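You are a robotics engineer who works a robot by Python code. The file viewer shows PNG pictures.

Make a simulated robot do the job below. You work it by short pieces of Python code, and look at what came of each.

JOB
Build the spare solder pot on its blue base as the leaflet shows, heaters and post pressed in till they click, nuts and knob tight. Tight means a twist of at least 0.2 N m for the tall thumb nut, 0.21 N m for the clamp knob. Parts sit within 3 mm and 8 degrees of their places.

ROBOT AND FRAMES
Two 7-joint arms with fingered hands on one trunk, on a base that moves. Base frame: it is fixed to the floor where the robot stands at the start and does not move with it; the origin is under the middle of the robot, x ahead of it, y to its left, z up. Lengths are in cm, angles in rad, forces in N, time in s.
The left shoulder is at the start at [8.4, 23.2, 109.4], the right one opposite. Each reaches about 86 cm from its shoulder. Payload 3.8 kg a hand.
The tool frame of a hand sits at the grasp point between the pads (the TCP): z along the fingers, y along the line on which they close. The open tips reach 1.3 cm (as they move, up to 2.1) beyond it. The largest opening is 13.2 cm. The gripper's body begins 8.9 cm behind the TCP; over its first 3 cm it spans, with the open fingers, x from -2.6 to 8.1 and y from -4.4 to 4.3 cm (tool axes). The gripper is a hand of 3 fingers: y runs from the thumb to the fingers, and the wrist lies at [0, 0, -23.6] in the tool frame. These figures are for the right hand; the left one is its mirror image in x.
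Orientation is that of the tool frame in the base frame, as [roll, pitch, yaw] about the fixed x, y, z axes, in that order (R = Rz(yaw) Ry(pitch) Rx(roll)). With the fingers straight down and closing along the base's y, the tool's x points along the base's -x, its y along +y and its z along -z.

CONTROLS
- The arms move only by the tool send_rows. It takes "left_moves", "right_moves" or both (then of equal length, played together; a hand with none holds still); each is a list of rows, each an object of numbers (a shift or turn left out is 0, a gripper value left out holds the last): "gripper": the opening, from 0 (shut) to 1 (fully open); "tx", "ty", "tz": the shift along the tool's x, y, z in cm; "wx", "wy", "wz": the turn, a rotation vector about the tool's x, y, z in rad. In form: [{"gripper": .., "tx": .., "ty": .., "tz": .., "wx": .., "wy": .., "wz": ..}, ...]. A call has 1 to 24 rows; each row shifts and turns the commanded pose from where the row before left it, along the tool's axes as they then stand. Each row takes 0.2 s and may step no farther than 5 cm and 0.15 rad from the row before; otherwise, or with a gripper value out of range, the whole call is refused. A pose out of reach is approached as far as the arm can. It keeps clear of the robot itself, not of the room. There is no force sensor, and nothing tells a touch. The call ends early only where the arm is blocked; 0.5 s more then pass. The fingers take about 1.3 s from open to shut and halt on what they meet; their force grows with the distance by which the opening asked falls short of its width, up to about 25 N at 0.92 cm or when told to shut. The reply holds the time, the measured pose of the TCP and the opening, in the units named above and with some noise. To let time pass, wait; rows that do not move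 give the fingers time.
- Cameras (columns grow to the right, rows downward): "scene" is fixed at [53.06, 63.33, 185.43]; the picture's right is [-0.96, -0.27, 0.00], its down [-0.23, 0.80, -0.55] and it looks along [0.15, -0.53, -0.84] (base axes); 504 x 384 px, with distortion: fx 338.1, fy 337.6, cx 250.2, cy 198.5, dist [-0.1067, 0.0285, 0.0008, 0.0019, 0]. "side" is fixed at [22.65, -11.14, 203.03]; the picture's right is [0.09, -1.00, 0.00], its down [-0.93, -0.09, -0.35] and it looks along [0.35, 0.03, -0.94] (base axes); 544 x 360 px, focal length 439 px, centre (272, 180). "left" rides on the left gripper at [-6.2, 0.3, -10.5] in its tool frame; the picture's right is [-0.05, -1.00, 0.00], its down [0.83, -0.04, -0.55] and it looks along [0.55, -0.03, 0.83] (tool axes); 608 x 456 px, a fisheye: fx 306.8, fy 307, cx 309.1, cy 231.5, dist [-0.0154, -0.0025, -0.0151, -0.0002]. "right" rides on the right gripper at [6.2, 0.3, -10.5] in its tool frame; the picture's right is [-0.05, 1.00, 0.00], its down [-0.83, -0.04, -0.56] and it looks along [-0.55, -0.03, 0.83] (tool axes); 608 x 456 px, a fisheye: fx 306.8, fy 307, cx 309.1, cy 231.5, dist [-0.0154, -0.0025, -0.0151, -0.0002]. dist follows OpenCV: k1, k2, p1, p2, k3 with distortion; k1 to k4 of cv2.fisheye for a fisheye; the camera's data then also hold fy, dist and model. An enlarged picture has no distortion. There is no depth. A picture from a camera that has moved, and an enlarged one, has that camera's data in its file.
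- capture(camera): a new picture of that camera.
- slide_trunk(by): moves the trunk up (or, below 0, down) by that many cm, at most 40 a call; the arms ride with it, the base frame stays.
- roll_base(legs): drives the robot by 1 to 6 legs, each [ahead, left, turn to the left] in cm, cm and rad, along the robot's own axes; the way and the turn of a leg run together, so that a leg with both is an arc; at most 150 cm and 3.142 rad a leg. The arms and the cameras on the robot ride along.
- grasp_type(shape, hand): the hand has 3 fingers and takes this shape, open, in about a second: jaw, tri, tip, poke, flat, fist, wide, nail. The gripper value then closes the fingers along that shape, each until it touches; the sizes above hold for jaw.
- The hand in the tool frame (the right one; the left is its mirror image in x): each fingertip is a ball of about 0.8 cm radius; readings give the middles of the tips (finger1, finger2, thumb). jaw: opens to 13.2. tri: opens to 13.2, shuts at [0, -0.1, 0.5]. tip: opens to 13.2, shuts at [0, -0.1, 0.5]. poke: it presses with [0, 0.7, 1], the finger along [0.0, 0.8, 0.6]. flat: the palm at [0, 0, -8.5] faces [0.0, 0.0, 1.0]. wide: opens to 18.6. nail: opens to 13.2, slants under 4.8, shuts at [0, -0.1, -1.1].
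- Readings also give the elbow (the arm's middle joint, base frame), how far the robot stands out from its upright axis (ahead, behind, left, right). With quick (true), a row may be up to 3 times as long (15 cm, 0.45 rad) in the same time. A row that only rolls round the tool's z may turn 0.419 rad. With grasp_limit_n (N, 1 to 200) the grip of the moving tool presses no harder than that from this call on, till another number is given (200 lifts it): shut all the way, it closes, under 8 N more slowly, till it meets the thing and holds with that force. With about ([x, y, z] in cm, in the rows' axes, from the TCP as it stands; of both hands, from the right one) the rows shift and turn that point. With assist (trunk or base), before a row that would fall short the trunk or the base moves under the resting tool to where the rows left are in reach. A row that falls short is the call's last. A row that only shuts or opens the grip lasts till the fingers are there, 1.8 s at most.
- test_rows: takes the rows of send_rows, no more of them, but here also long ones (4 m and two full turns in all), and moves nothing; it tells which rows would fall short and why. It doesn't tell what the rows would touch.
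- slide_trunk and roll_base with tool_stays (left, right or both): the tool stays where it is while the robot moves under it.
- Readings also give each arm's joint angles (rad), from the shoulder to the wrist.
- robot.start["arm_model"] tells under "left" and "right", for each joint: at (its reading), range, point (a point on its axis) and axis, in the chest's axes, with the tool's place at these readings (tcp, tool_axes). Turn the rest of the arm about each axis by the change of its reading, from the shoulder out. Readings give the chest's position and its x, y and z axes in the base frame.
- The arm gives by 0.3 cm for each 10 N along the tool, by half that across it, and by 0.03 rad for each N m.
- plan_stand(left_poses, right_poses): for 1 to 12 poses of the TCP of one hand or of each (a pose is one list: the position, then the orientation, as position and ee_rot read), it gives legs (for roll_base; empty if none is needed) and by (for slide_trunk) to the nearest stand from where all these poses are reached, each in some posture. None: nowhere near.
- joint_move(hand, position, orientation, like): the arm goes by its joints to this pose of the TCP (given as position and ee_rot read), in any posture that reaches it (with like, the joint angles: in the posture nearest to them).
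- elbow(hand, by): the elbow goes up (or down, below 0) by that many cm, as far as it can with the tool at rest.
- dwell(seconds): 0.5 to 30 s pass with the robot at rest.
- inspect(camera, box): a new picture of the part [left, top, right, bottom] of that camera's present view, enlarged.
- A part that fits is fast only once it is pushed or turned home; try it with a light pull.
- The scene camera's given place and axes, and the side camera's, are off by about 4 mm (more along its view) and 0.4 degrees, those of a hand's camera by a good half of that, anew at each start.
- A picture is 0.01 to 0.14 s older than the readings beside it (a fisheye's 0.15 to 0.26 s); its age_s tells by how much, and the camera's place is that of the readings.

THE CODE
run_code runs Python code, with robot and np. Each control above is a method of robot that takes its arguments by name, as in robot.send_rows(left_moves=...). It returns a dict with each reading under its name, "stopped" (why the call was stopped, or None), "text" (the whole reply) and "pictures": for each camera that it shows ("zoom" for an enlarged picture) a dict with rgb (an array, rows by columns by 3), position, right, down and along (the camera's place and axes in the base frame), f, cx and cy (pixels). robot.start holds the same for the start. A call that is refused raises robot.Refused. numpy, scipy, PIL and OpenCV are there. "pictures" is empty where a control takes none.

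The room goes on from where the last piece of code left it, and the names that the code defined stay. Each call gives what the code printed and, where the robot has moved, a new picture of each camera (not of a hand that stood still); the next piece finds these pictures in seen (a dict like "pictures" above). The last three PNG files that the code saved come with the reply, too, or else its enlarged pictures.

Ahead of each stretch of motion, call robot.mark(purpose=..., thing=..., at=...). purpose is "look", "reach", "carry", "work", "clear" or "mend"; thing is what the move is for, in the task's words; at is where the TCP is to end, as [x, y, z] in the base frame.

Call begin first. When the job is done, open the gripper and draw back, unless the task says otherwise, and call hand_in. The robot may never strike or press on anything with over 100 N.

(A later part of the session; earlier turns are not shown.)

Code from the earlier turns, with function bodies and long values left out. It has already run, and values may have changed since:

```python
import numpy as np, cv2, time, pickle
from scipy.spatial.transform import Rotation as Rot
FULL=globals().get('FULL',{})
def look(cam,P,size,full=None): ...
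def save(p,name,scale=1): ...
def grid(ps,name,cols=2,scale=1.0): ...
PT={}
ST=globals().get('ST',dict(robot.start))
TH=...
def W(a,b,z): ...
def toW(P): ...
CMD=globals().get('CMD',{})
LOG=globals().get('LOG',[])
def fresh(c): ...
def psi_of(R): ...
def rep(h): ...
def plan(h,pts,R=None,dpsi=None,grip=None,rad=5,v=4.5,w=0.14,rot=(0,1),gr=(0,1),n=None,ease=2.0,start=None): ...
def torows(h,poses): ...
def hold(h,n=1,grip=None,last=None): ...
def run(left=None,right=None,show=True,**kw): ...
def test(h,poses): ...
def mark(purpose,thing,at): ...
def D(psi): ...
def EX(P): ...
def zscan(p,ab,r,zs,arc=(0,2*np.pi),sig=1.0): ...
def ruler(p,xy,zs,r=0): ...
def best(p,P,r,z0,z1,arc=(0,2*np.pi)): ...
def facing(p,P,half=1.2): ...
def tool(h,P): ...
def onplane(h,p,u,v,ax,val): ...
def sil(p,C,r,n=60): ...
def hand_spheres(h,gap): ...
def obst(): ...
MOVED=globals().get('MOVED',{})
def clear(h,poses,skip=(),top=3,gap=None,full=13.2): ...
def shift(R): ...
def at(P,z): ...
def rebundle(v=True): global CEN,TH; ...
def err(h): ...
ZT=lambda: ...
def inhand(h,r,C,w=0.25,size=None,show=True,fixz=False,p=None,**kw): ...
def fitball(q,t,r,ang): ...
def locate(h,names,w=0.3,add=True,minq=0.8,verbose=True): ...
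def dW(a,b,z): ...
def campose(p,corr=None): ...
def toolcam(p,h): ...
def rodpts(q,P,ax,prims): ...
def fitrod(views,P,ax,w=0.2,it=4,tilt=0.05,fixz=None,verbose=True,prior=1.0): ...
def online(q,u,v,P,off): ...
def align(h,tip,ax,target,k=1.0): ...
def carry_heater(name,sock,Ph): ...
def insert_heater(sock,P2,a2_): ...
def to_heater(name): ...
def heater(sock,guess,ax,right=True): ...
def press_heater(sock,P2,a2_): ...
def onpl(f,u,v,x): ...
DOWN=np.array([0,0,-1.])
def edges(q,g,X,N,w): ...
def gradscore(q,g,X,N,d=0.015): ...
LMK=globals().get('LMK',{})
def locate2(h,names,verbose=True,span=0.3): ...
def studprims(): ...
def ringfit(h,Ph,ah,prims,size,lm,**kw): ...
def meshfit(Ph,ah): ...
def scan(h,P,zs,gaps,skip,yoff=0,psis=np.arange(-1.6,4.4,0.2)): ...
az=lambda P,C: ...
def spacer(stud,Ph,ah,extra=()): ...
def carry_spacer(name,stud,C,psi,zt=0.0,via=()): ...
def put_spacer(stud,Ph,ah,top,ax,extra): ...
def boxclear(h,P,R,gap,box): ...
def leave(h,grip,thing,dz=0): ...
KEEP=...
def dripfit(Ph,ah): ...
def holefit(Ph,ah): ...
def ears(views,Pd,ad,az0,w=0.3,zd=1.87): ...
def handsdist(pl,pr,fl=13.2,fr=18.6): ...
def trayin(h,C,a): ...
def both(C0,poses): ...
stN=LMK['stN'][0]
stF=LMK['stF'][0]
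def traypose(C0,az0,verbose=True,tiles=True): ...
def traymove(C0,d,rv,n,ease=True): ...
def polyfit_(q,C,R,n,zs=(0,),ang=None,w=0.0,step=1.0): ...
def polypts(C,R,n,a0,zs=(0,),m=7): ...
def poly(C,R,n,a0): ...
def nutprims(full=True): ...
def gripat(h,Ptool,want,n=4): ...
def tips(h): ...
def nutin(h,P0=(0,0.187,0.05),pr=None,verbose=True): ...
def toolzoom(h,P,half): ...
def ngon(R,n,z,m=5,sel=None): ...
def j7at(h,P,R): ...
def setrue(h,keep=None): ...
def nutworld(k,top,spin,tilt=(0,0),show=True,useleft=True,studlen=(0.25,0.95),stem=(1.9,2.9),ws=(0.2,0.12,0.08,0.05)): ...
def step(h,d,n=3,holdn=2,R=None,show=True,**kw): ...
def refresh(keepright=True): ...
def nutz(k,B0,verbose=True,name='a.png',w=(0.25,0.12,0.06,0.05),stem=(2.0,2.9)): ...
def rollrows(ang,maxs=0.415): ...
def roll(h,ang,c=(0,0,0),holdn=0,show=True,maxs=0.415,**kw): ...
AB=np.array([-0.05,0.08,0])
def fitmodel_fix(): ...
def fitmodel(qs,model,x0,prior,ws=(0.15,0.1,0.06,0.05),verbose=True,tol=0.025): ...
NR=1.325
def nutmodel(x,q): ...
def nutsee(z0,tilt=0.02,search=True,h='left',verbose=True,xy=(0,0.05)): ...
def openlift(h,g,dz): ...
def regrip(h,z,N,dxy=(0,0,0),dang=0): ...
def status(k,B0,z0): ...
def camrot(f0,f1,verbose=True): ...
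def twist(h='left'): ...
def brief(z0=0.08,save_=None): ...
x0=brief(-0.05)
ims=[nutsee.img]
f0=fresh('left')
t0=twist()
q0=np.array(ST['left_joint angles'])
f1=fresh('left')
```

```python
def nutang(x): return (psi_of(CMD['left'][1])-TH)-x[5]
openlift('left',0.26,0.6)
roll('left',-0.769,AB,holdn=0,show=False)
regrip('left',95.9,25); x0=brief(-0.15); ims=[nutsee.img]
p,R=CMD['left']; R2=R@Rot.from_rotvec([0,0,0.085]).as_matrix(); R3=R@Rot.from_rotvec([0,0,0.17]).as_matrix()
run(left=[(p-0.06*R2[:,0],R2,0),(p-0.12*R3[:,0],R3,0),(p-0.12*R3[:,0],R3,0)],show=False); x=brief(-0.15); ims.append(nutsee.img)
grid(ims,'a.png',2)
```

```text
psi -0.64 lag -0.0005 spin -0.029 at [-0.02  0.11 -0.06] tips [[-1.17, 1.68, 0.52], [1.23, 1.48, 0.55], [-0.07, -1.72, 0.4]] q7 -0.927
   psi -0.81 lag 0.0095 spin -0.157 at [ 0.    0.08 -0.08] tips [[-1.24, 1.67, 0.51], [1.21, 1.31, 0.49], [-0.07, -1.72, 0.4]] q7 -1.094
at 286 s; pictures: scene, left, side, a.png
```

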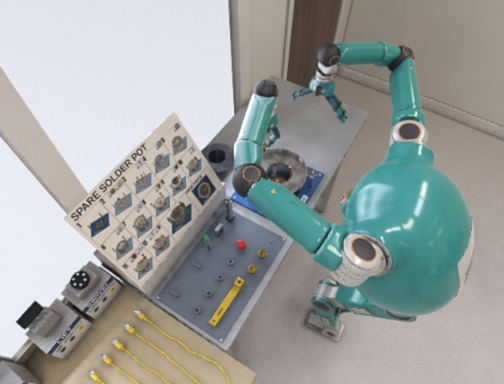

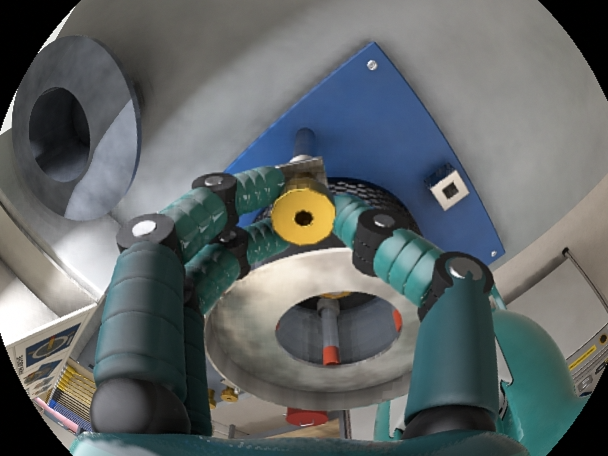

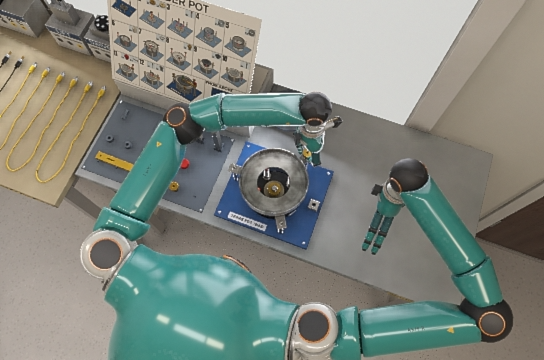

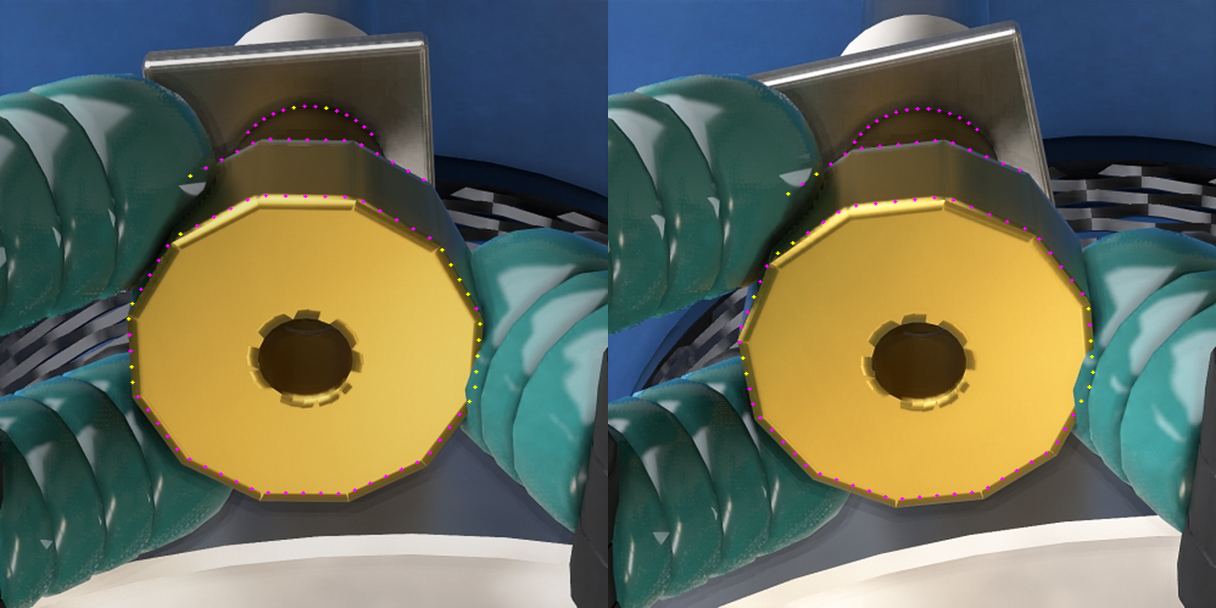

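```python
p,R=CMD['left']; R2=R@Rot.from_rotvec([0,0,0.07]).as_matrix(); R3=R@Rot.from_rotvec([0,0,0.14]).as_matrix()
run(left=[(p-0.03*R2[:,0],R2,0),(p-0.06*R3[:,0],R3,0),(p-0.06*R3[:,0],R3,0)],show=False); x=brief(-0.15); ims=[nutsee.img]
f0=fresh('left'); t0=twist()
p,R=CMD['left']; mark('clear','tall thumb nut',p+[0,0,3])
run(left=hold('left',1,0.24)+hold('left',1,0.24),show=False); f1=fresh('left'); print('lag',round(t0,4),'->',round(twist(),4)); camrot(f0,f1)
x=brief(-0.15); ims.append(nutsee.img); grid(ims,'a.png',2)
```

```text
psi -0.95 lag 0.0075 spin 0.236 at [ 0.05  0.08 -0.09] tips [[-1.29, 1.51, 0.51], [1.13, 1.24, 0.39], [0.02, -1.6, 0.37]] q7 -1.243
lag 0.0075 -> 0.0025
camrot n 59 turn [ 0.0008 -0.0003 -0.0246] sd 0.0004 shift [-0.03 -0.3   0.09]
   psi -0.95 lag 0.0025 spin 0.198 at [ 0.34  0.06 -0.  ] tips [[-1.19, 2.51, 0.55], [1.21, 2.42, 0.5], [-0.05, -2.51, 0.39]] q7 -1.250
at 288 s; pictures: scene, left, side, a.png
```

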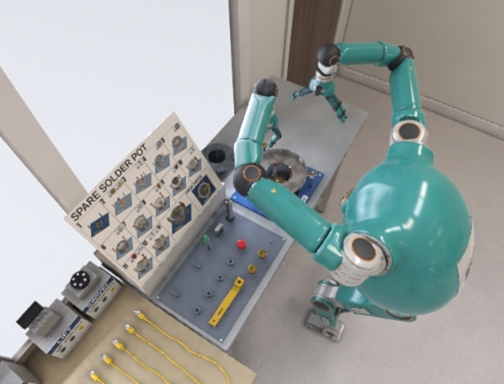

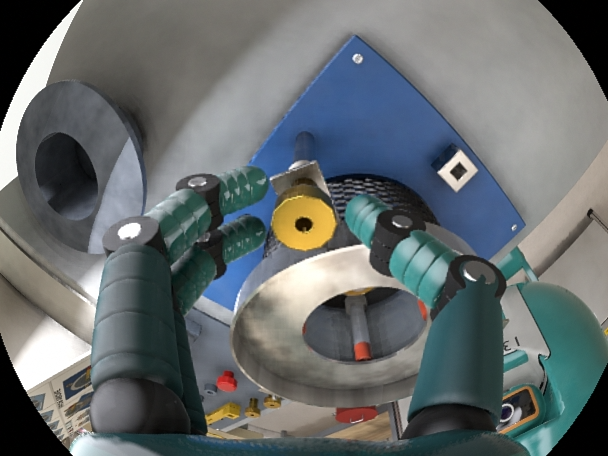

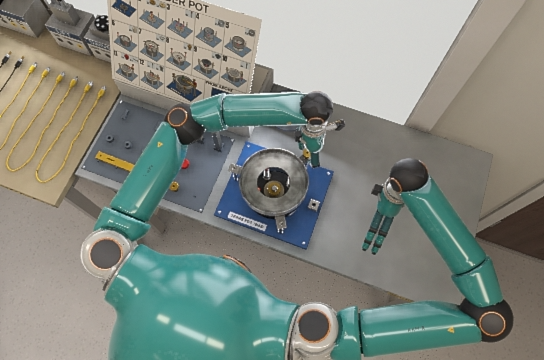

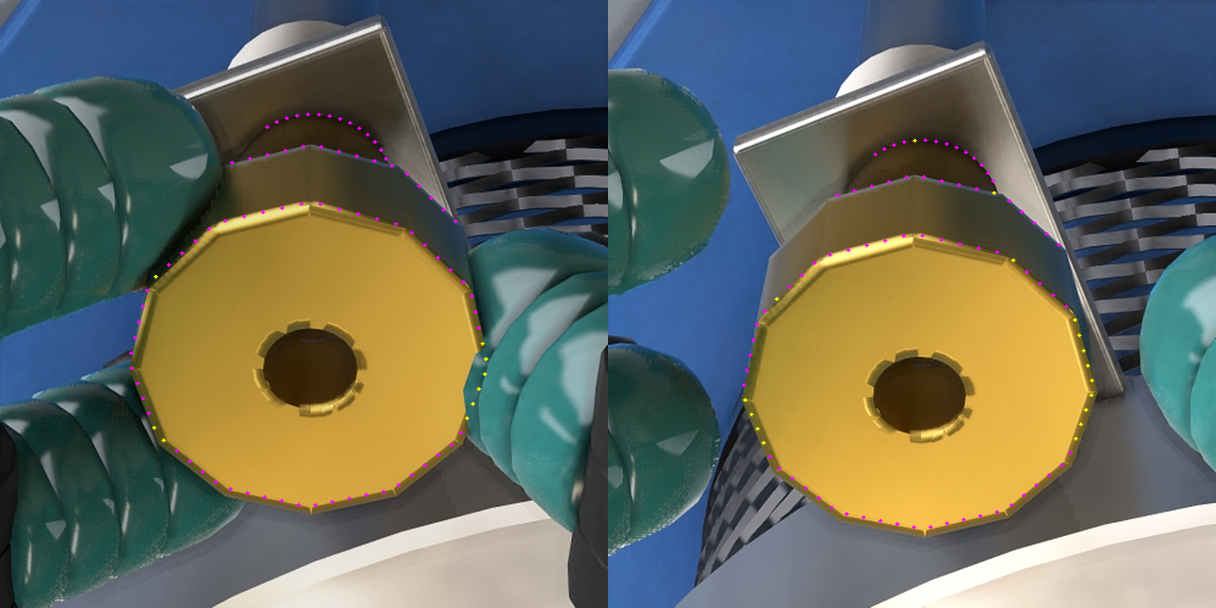

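```python
MOVED['nutF']=(9.96,-5.75,1.33,96.1)
psi=np.radians(45); Rn=D(psi); p0=CMD['left'][0]
tgt=at(PT['n2'],90.0)-0.08*Rn[:,1]+dW(0.07,0.18,0.1)
pl=plan('left',[at(p0,100.0),at(W(-6,20,0),99.0),tgt+[0,0,3],tgt],R=Rn,grip=0.27,rad=[3,5,3],rot=(0.06,0.95))
print(len(pl),clear('left',pl[1:],top=4),clear('left',[(tgt-[0,0,2.7],Rn,0.27)],skip=('n2',)))
mark('reach','tall thumb nut',tgt)
run(left=pl+[pl[-1]]*2)
x=nutsee(2.7,xy=(0,0.08)); save(nutsee.img,'a.png')
pt,Rt=locate2('left',['n2','n1']); print('nut in tool',(Rt.T@(PT['n2']-pt)).round(3))
```

```text
16 [('nutF', (1.83, 0)), ('n2', (1.9, 14)), ('n1', (2.28, 14)), ('drip', (2.74, 0))] [('n1', (1.02, 0)), ('knob', (3.57, 0)), ('armsq', (6.22, 0))]
left W[-9.18 26.53 90.1 ] psi 0.790 tilt [-0.0004 -0.0032] gap 3.50 | meas-cmd W[-0.33 -0.29  0.  ] rot [-0.0032  0.0005  0.0045] | q [ 1.68  1.66 -0.95  2.51 -1.3   1.53  0.5 ] t 291.9
fit good 64/89 x [ 0.275 -0.012  3.127 -0.021 -0.035  0.023] sd [0.007 0.002 0.013 0.002 0.002 0.006]
locate left  n2 28/64 n1 36/64 shift [ 0.153  0.139  0.005  0.    -0.    -0.   ] true-cmd [-0.056 -0.12  -0.119]
nut in tool [0.046 0.06  2.73 ]
at 292 s; pictures: scene, left, side, a.png
```

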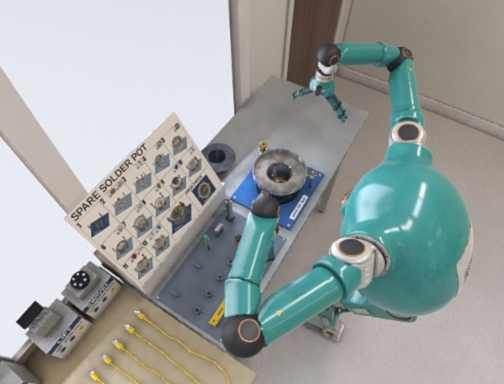

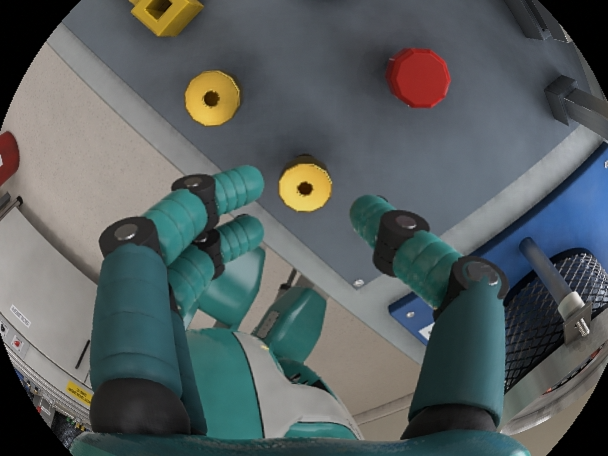

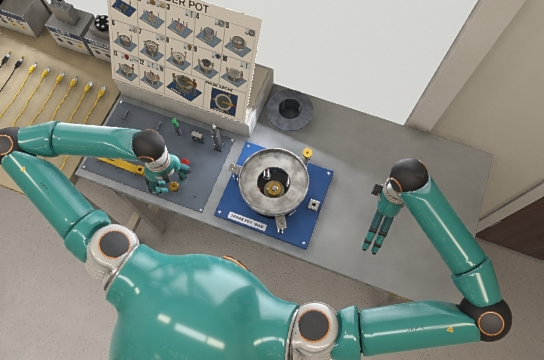

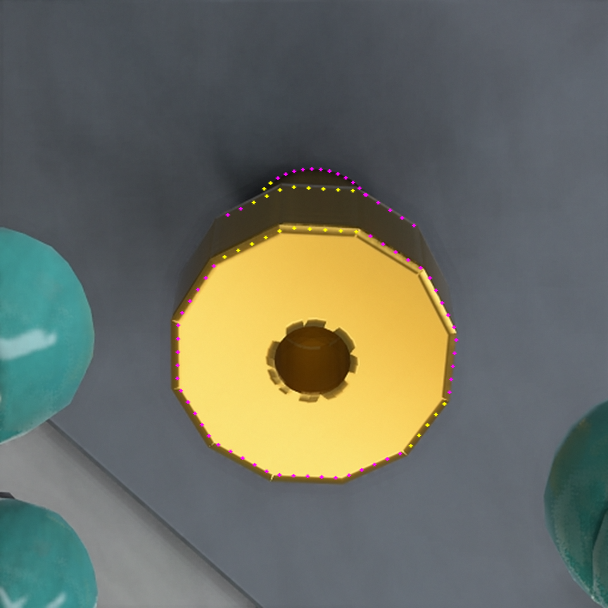

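```python
KEEP['knob3']=look('left',PT['knob']-[0,0,.8],5); KEEP['post4bot']=look('left',W(7.5,20.3,85.5),6); KEEP['armsq3']=look('left',PT['armsq'],7)
tg=gripat('left',[0.06,0.04,2.73],[0,0.04,0.0])
pl=plan('left',[tg],n=4); mark('reach','tall thumb nut',tg)
run(left=pl+[pl[-1]],show=False); run(left=hold('left',1,0),grasp_limit_n=12,show=False)
x=nutsee(0.0,tilt=0.08); im0=nutsee.img
assert ST['left_finger_gap']>1.2 and abs(x[3])<0.15
MOVED['n2']=None
p0=CMD['left'][0]; print(j7at('left',at(stN,98),D(2.4)))
tg=at(stN,98.05)+dW(0.05,0.25,0)
pl=plan('left',[at(p0,100),at(tg,100),tg],R=D(2.4),rad=[5,2],rot=(0.1,0.95))
print(len(pl),clear('left',pl,gap=2),handsdist(pl,[(*CMD['right'],1.0)]*len(pl)))
mark('carry','tall thumb nut',tg-[0,0,1.6])
run(left=pl+[pl[-1]]*3)
xn=nutsee(0.0,tilt=0.08); im1=nutsee.img
fresh('right'); ptR,RtR=locate2('right',['earN','spF','spN','bFR','bNR']); RT=[FULL['right']['true']]
ptL,RtL=locate2('left',['earN','bNR']); 
grid([im0,im1]+locate2.tiles+[look('right',stN+[0,0,1.5],9)],'a.png',3,0.8)
```

```text
fit good 68/89 x [ 0.06   0.208  0.161  0.02  -0.003 -0.01 ] sd [0.006 0.003 0.012 0.002 0.001 0.006]
(array([ 2.04,  0.37, -0.9 ,  1.9 , -1.42,  1.95,  2.83]), 0.0)
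16 [('n1', (1.68, 0)), ('drip', (1.7, 15)), ('stN', (2.91, 15))] 15.4
left W[-10.03  -5.89  98.08] psi 2.407 tilt [ 0.0016 -0.0037] gap 1.71 | meas-cmd W[-0.12 -0.39  0.03] rot [-0.0037 -0.0016  0.0069] | q [ 2.33  0.54 -1.21  1.91 -1.22  1.6   2.75] t 298.6
fit good 69/89 x [-0.043  0.161 -0.051  0.01  -0.007 -0.   ] sd [0.006 0.002 0.011 0.002 0.001 0.006]
locate right  earN 26/44 spF 60/74 spN 68/74 bFR 21/30 bNR 17/30 shift [ 0.081  0.024 -0.151  0.001 -0.     0.   ] true-cmd [-0.063  0.157 -0.032]
locate left  earN 20/44 bNR 10/30 shift [-0.109 -0.102 -0.017 -0.     0.     0.   ] true-cmd [-0.152 -0.356 -0.138]
at 299 s; pictures: scene, left, side, a.png
```

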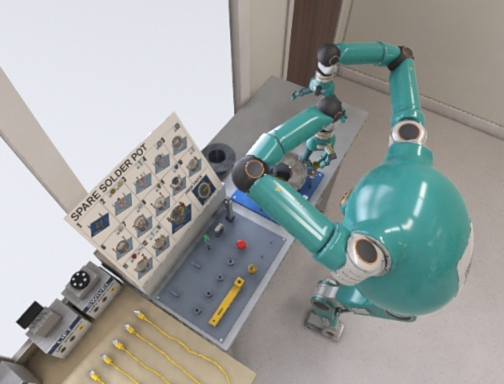

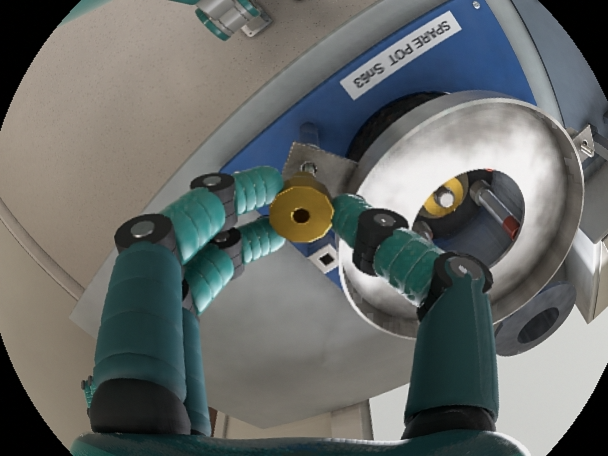

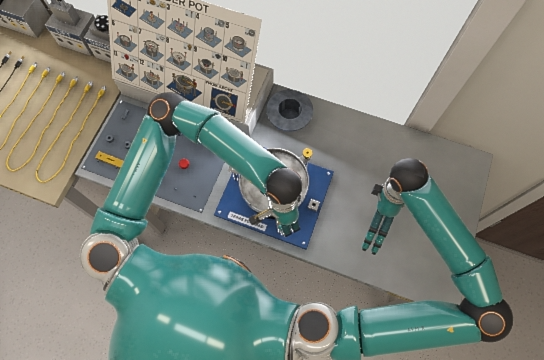

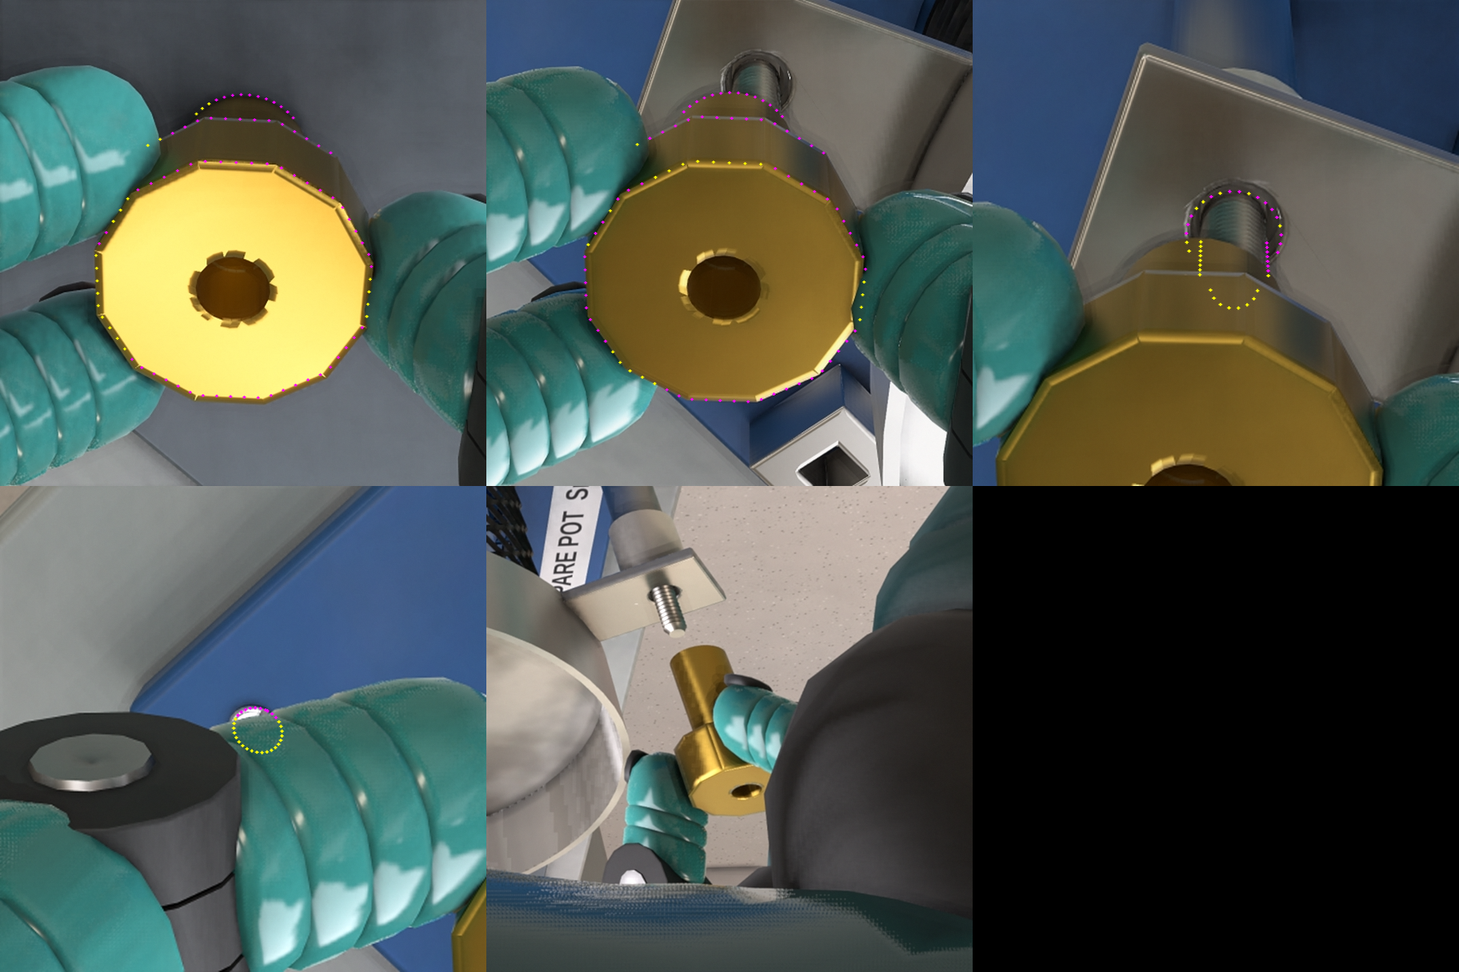

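```python
def nutworld(k,top,spin,tilt=(0,0),show=True,studR=(0.25,0.95),studL=(0.8,1.05),stem=(2.1,2.9),ws=(0.15,0.1,0.06,0.05)):
    S=LMK['st'+k][0]; top=np.array(top,float); mid=(top+at(S,93.15))/2
    qs=[look('right',mid-[0,0,1.2],6.5),look('left',top-[0,0,1.7],5.2)]
    oL=campose(qs[-1])[0]; azc=np.arctan2(*(oL-top)[[1,0]])
    near=[i for i in range(12) if abs((spin+i*np.pi/6-azc+np.pi)%(2*np.pi)-np.pi)<0.8]
    def model(x,q):
        T=top+x[:3]; up=np.array([x[3],x[4],1.]); up/=np.linalg.norm(up); Xs=[];Ns=[]
        def add(X,N): Xs.append(X); Ns.append(N)
        if q['cam']=='right':
            add(*rodpts(q,T,-up,[('line',0.69,stem[0],stem[1],12),('circ',0.69,2.98,-75,75,24)]))
            if studR: add(*rodpts(q,S,DOWN,[('line',0.29,studR[0],studR[1],8)]))
            add(*rodpts(q,at(S,92.85),DOWN,[('line',0.9,1.0,1.5,4),('circ',0.9,1.6,-70,70,12)])); d=x[6:9]
        else:
            R=Rot.from_rotvec(np.cross([0,0,1],up)).as_matrix()@Rot.from_euler('z',spin+x[5]).as_matrix()
            for X,N in(ngon(NR,12,-0.04),ngon(NR,12,-0.98,sel=near)): add(T+X@R.T,N@R.T)
            add(*rodpts(q,T,-up,[('circ',0.69,2.98,-50,50,14)]))
            if studL: add(*rodpts(q,S,DOWN,[('line',0.29,studL[0],studL[1],8)]))
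            d=x[9:12]
        return np.vstack(Xs)-d,np.vstack(Ns)
    x=fitmodel(qs,model,[0,0,0,tilt[0],tilt[1],0]+[0]*6,[.5,.5,.5,.05,.05,.2]+[.04]*3+[.1]*3,ws=ws,verbose=False)
    T=top+x[:3]; up=np.array([x[3],x[4],1.]); up/=np.linalg.norm(up); B=T-2.98*up
    print('good %.2f nut bottom - stud tip W%s top W%s tilt %s spin %.3f cam shifts %s sd %s'%(fitmodel.good,(toW(B)-toW(S)).round(3),(toW(T)-toW(S)).round(3),x[3:5].round(3),spin+x[5],x[6:].round(2),fitmodel.sd[:3].round(3)))
    if show: grid(fitmodel.imgs,'a.png',2,1.2)
    return T,up,spin+x[5]
ptL,RtL=locate2('left',['earN','pin','Hs1'])
top=ptL+RtL@xn[:3]; fx=RtL@Rot.from_rotvec([0,0,xn[5]]).as_matrix()[:,0]
T,up,sp=nutworld('N',top,np.arctan2(fx[1],fx[0]))
print('in tool',(RtL.T@(T-ptL)).round(3))
```

```text
locate left  earN 22/44 pin 25/36 Hs1 32/56 shift [-0.084 -0.139  0.033  0.     0.     0.001] true-cmd [-0.117 -0.379 -0.091]
good 0.87 nut bottom - stud tip W[-0.241 -0.172  0.845] top W[-0.249 -0.191  3.825] tilt [-0.004 -0.006] spin -1.005 cam shifts [-0.01  0.02 -0.01 -0.03  0.04  0.04] sd [0.005 0.009 0.007]
in tool [-0.093  0.167 -0.08 ]
at 299 s; pictures: a.png
```

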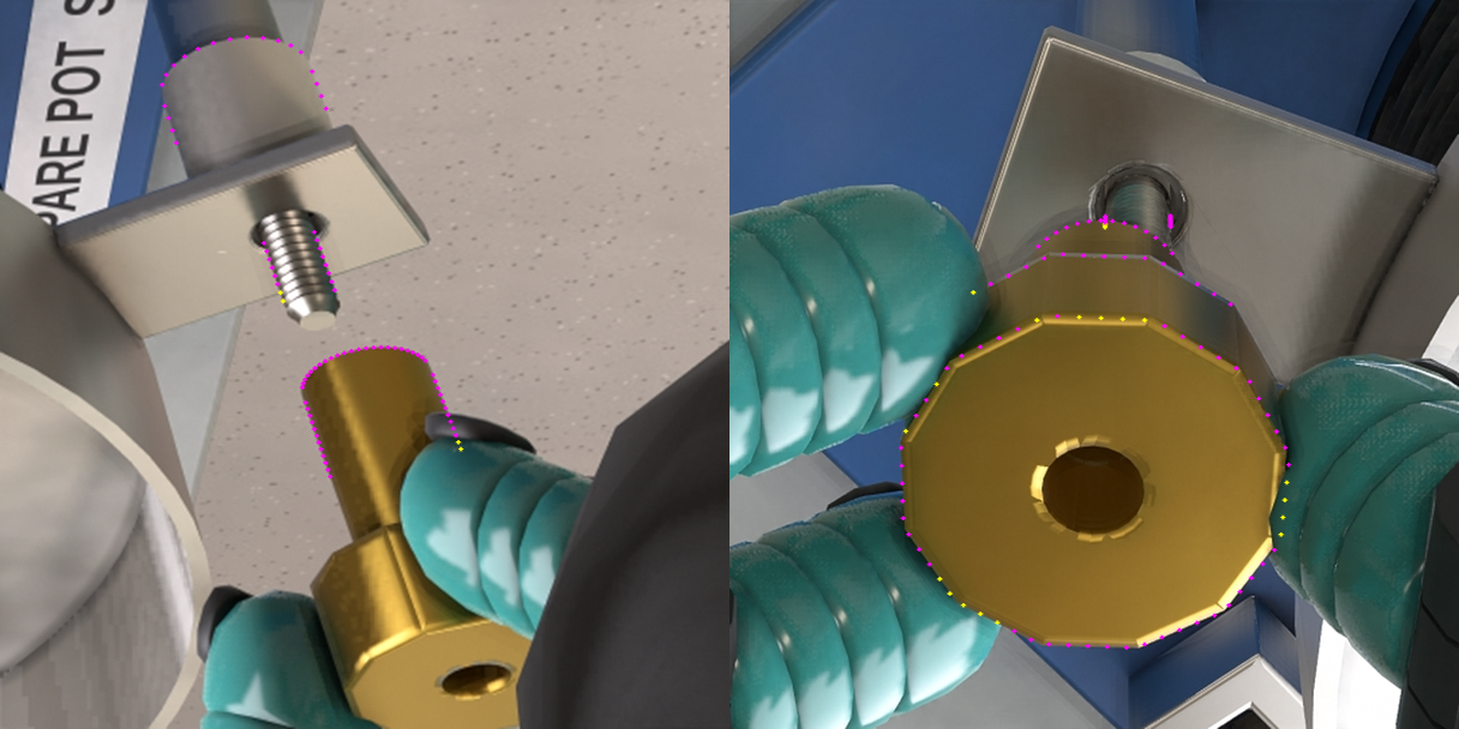

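```python
d=dW(0.24,0.17,-0.62); step('left',d)
refresh(); locate2('left',['pin','Hs1'])
T,up,sp=nutworld('N',T+d,sp,studR=(0.55,0.95),studL=None)
save(look('left',stN-[0,0,0.5],3),'b.png')
```

```text
left W[-9.91 -5.74 97.53] psi 2.403 tilt [ 0.0037 -0.0048] gap 1.71 | meas-cmd W[-0.24 -0.41  0.1 ] rot [-0.0048 -0.0037  0.0029] | q [ 2.32  0.54 -1.22  1.92 -1.23  1.59  2.74] t 299.7
locate left  pin 25/36 Hs1 33/56 shift [-0. -0.  0.  0.  0.  0.] true-cmd [-0.21  -0.268 -0.004]
good 0.87 nut bottom - stud tip W[ 0.003 -0.015  0.324] top W[-0.005 -0.036  3.303] tilt [-0.004 -0.006] spin -1.005 cam shifts [-0.    0.01  0.    0.02 -0.1   0.06] sd [0.006 0.06  0.034]
at 300 s; pictures: scene, left, side, a.png, b.png
```

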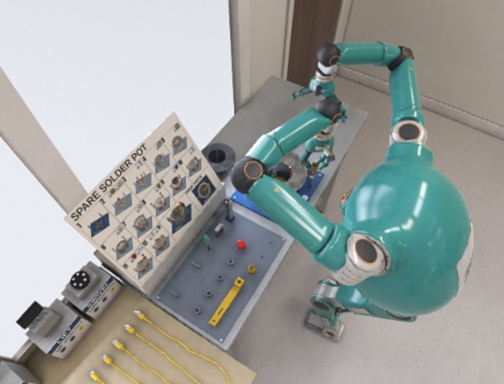

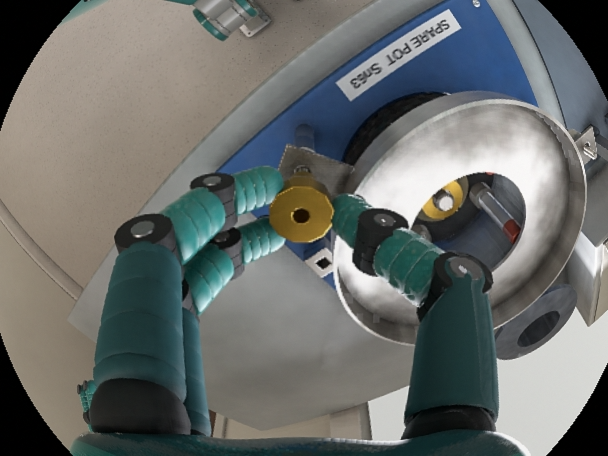

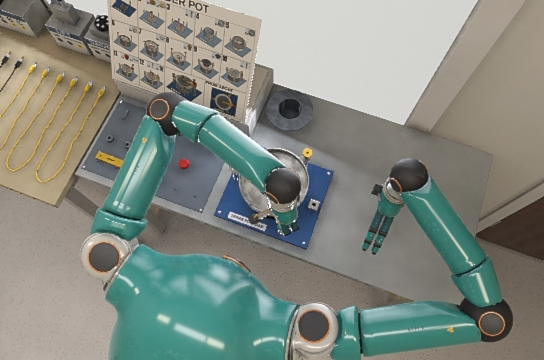

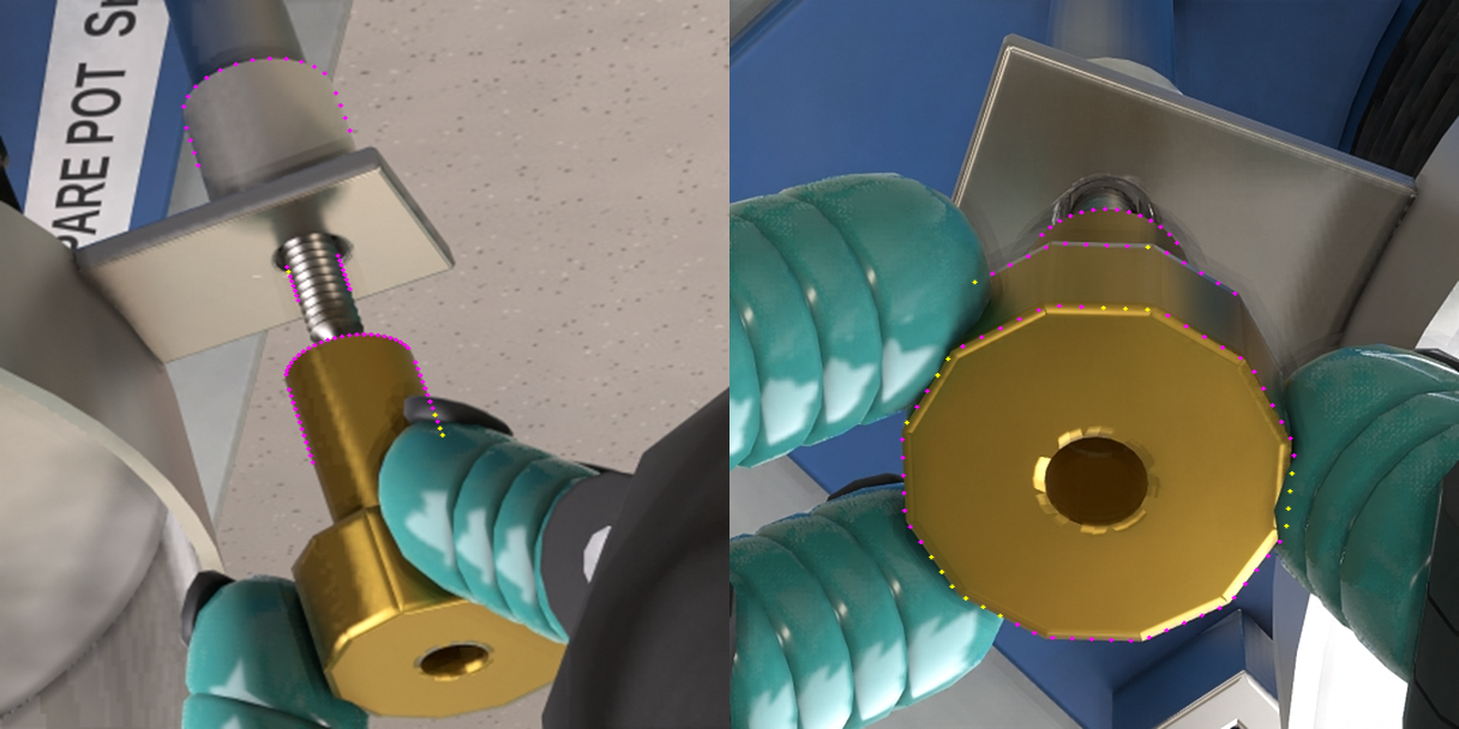

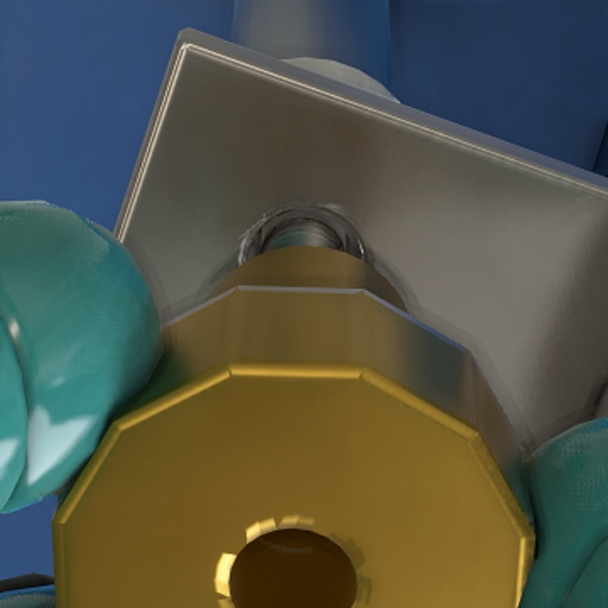

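```python
src=open('lib7.py').read().replace("st=np.arange(-span,span+1e-6,0.05)","st=np.round(np.arange(-span,span+1e-6,0.05),4)"); open('lib7.py','w').write(src); exec(src)
p=CMD['left'][0]; pl=plan('left',[p+dW(0.03,-0.07,-0.2),p+dW(0.03,-0.07,-1.12)],n=5,rad=0.1)
run(left=pl+[pl[-1]])
refresh(); B=nutz('N',93.55,name='a.png'); print('cmd z',CMD['left'][0][2]); xn=nutsee(-0.1,tilt=0.05); save(nutsee.img,'b.png')
assert abs(B-93.55)<0.12
AB=np.array([-0.05,0.12,0]); mark('work','tall thumb nut',CMD['left'][0])
roll('left',np.radians(300),AB,holdn=1)
B,x=status('N',93.45,-0.05); grid(status.imgs,'c.png',2)
```

```text
left W[-9.81 -5.66 96.59] psi 2.403 tilt [ 0.0037 -0.0048] gap 1.78 | meas-cmd W[-0.17 -0.26  0.28] rot [-0.0048 -0.0037  0.0029] | q [ 2.31  0.54 -1.23  1.93 -1.25  1.58  2.75] t 301.3
nut end z 93.535 (0.385 over the ear) side 0.024 lean -0.048 good 0.90 cam [0.01 0.02]
cmd z 96.30999999999999
fit good 76/89 x [-0.042  0.168 -0.063 -0.002 -0.027 -0.009] sd [0.006 0.002 0.01  0.002 0.001 0.006]
left W[-9.95 -5.59 96.49] psi -2.833 tilt [-0.0029 -0.0037] gap 1.70 | meas-cmd W[-0.21 -0.26  0.18] rot [-0.0037  0.0029  0.0027] | q [ 2.18  0.48 -1.08  1.93 -1.33  1.74 -2.44] t 304.8
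nut end z 93.454 (0.304 over the ear) side 0.018 lean -0.046 good 0.94 cam [-0.    0.04]
fit good 64/89 x [-0.025  0.072 -0.051  0.004 -0.024 -0.108] sd [0.006 0.002 0.01  0.002 0.001 0.006]
   tips [[-1.17, 1.71, 0.48], [1.22, 1.59, 0.44], [0.0, -1.79, 0.45]] gap 1.7
at 305 s; pictures: scene, left, side, a.png, b.png, c.png
```

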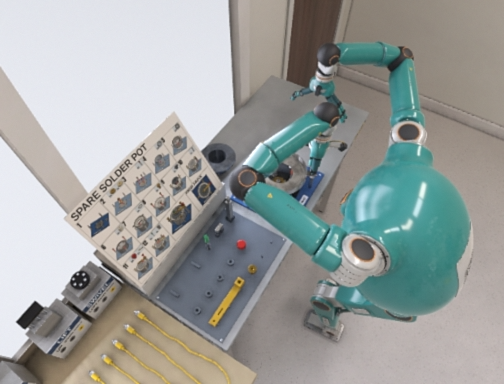

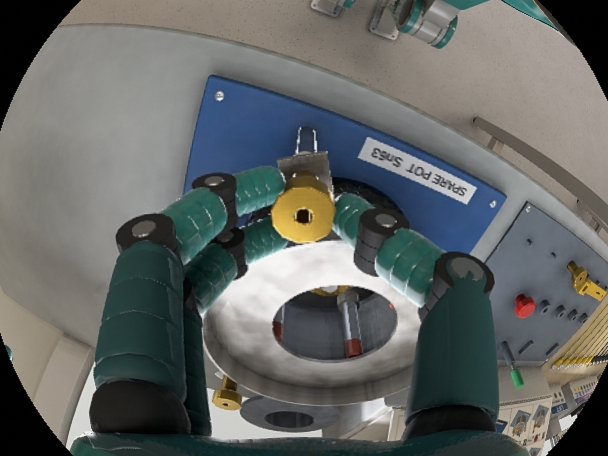

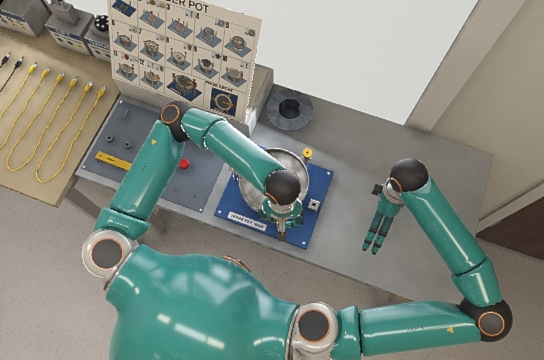

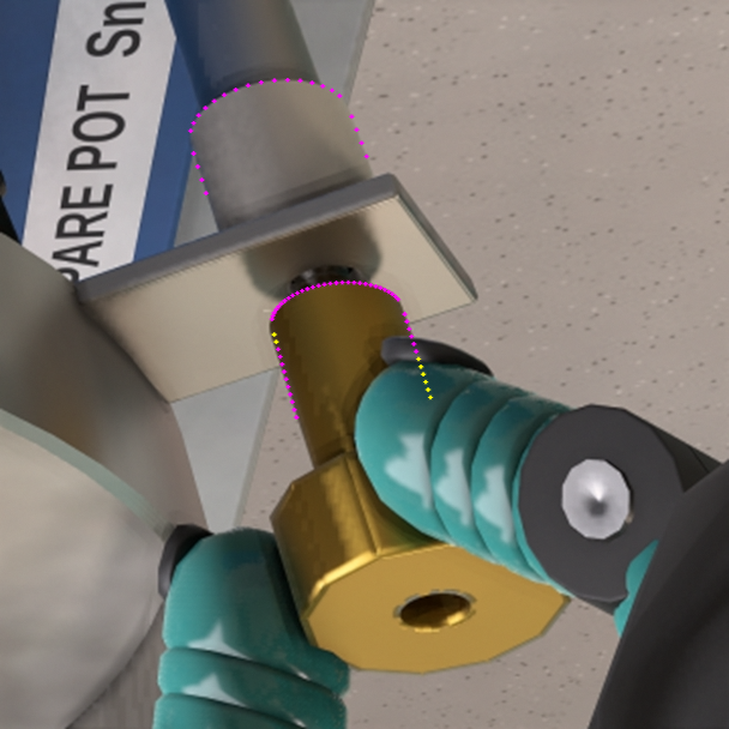

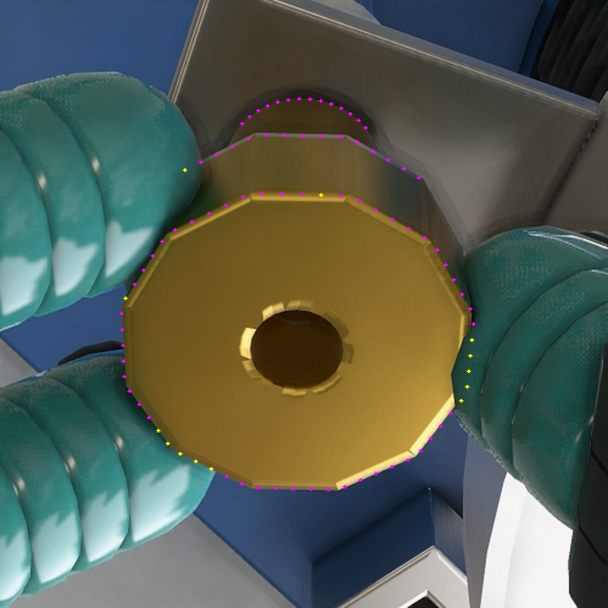

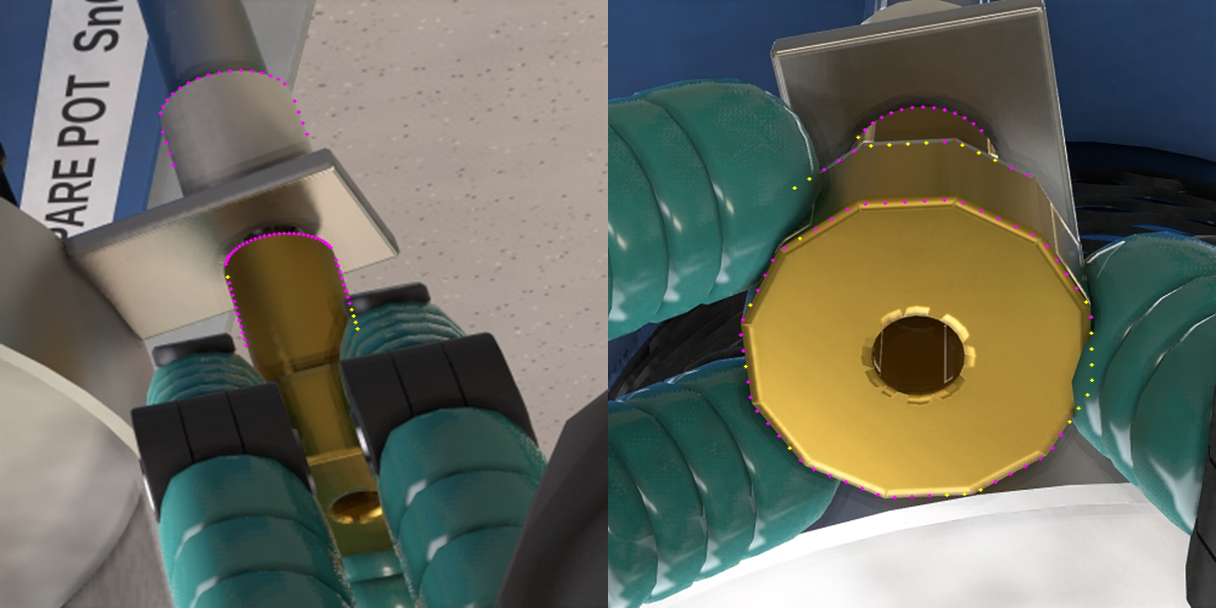

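```python
def psic(h='left'): return psi_of(CMD[h][1])-TH
PSI=[2.403-np.radians(300)]
def stroke(start,end,z,N=12,lift=96.8,holdn=1,g=0.25):
    """open, wind back to start, grip at height z, turn on to end (unwrapped angles)"""
    openlift('left',g,lift-CMD['left'][0][2]); roll('left',-(start-PSI[0]),AB,show=False)
    p,R=CMD['left']; run(left=[(at(p,(z+lift)/2),R,0.2),(at(p,z),R,0.17)],show=False); run(left=hold('left',1,0),show=False,grasp_limit_n=N)
    roll('left',start-end,AB,holdn=holdn,show=False); PSI[0]=end; rep('left')
AB=np.array([-0.04,0.1,0]); ims=[]
for s,e,z,B0 in((140,-184,96.5,93.37),(140,-184,96.48,93.28),(80,-184,96.38,93.2)):
    stroke(np.radians(s),np.radians(e),z); Bp=B; B,x=status('N',B0,0.1); ims+=status.imgs
    if not(0.03<Bp-B<0.14) or ST['left_finger_gap']<1.2: print('odd'); break
grid(ims,'a.png',3,0.7)
```

```text
left W[-9.92 -5.57 96.47] psi 3.066 tilt [-0.0017  0.0012] gap 1.94 | meas-cmd W[-0.21 -0.23 -0.03] rot [ 0.0012  0.0017 -0.0029] | q [ 2.18  0.48 -1.09  1.93 -1.33  1.73 -2.83] t 314.3
nut end z 93.367 (0.217 over the ear) side 0.009 lean -0.035 good 0.90 cam [-0.01  0.1 ]
fit good 59/89 x [ 0.025  0.159  0.099  0.    -0.025 -0.129] sd [0.007 0.003 0.011 0.002 0.001 0.006]
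   tips [[-1.23, 1.72, 0.51], [1.2, 1.43, 0.4], [0.06, -1.64, 0.35]] gap 1.94
left W[-9.96 -5.62 96.55] psi 3.067 tilt [0.0005 0.0015] gap 1.69 | meas-cmd W[-0.26 -0.29  0.07] rot [ 0.0015 -0.0005 -0.0019] | q [ 2.13  0.45 -1.04  1.92 -1.36  1.78 -2.82] t 324.0
nut end z 92.886 (-0.264 over the ear) side 0.049 lean -0.067 good 0.83 cam [0.02 0.04]
fit good 49/89 x [ 0.028  0.105  0.236 -0.014 -0.035  0.185] sd [0.007 0.003 0.012 0.002 0.001 0.007]
   tips [[-1.17, 1.75, 0.57], [1.2, 1.39, 0.47], [0.01, -1.79, 0.39]] gap 1.69
odd
at 324 s; pictures: scene, left, side, a.png
```

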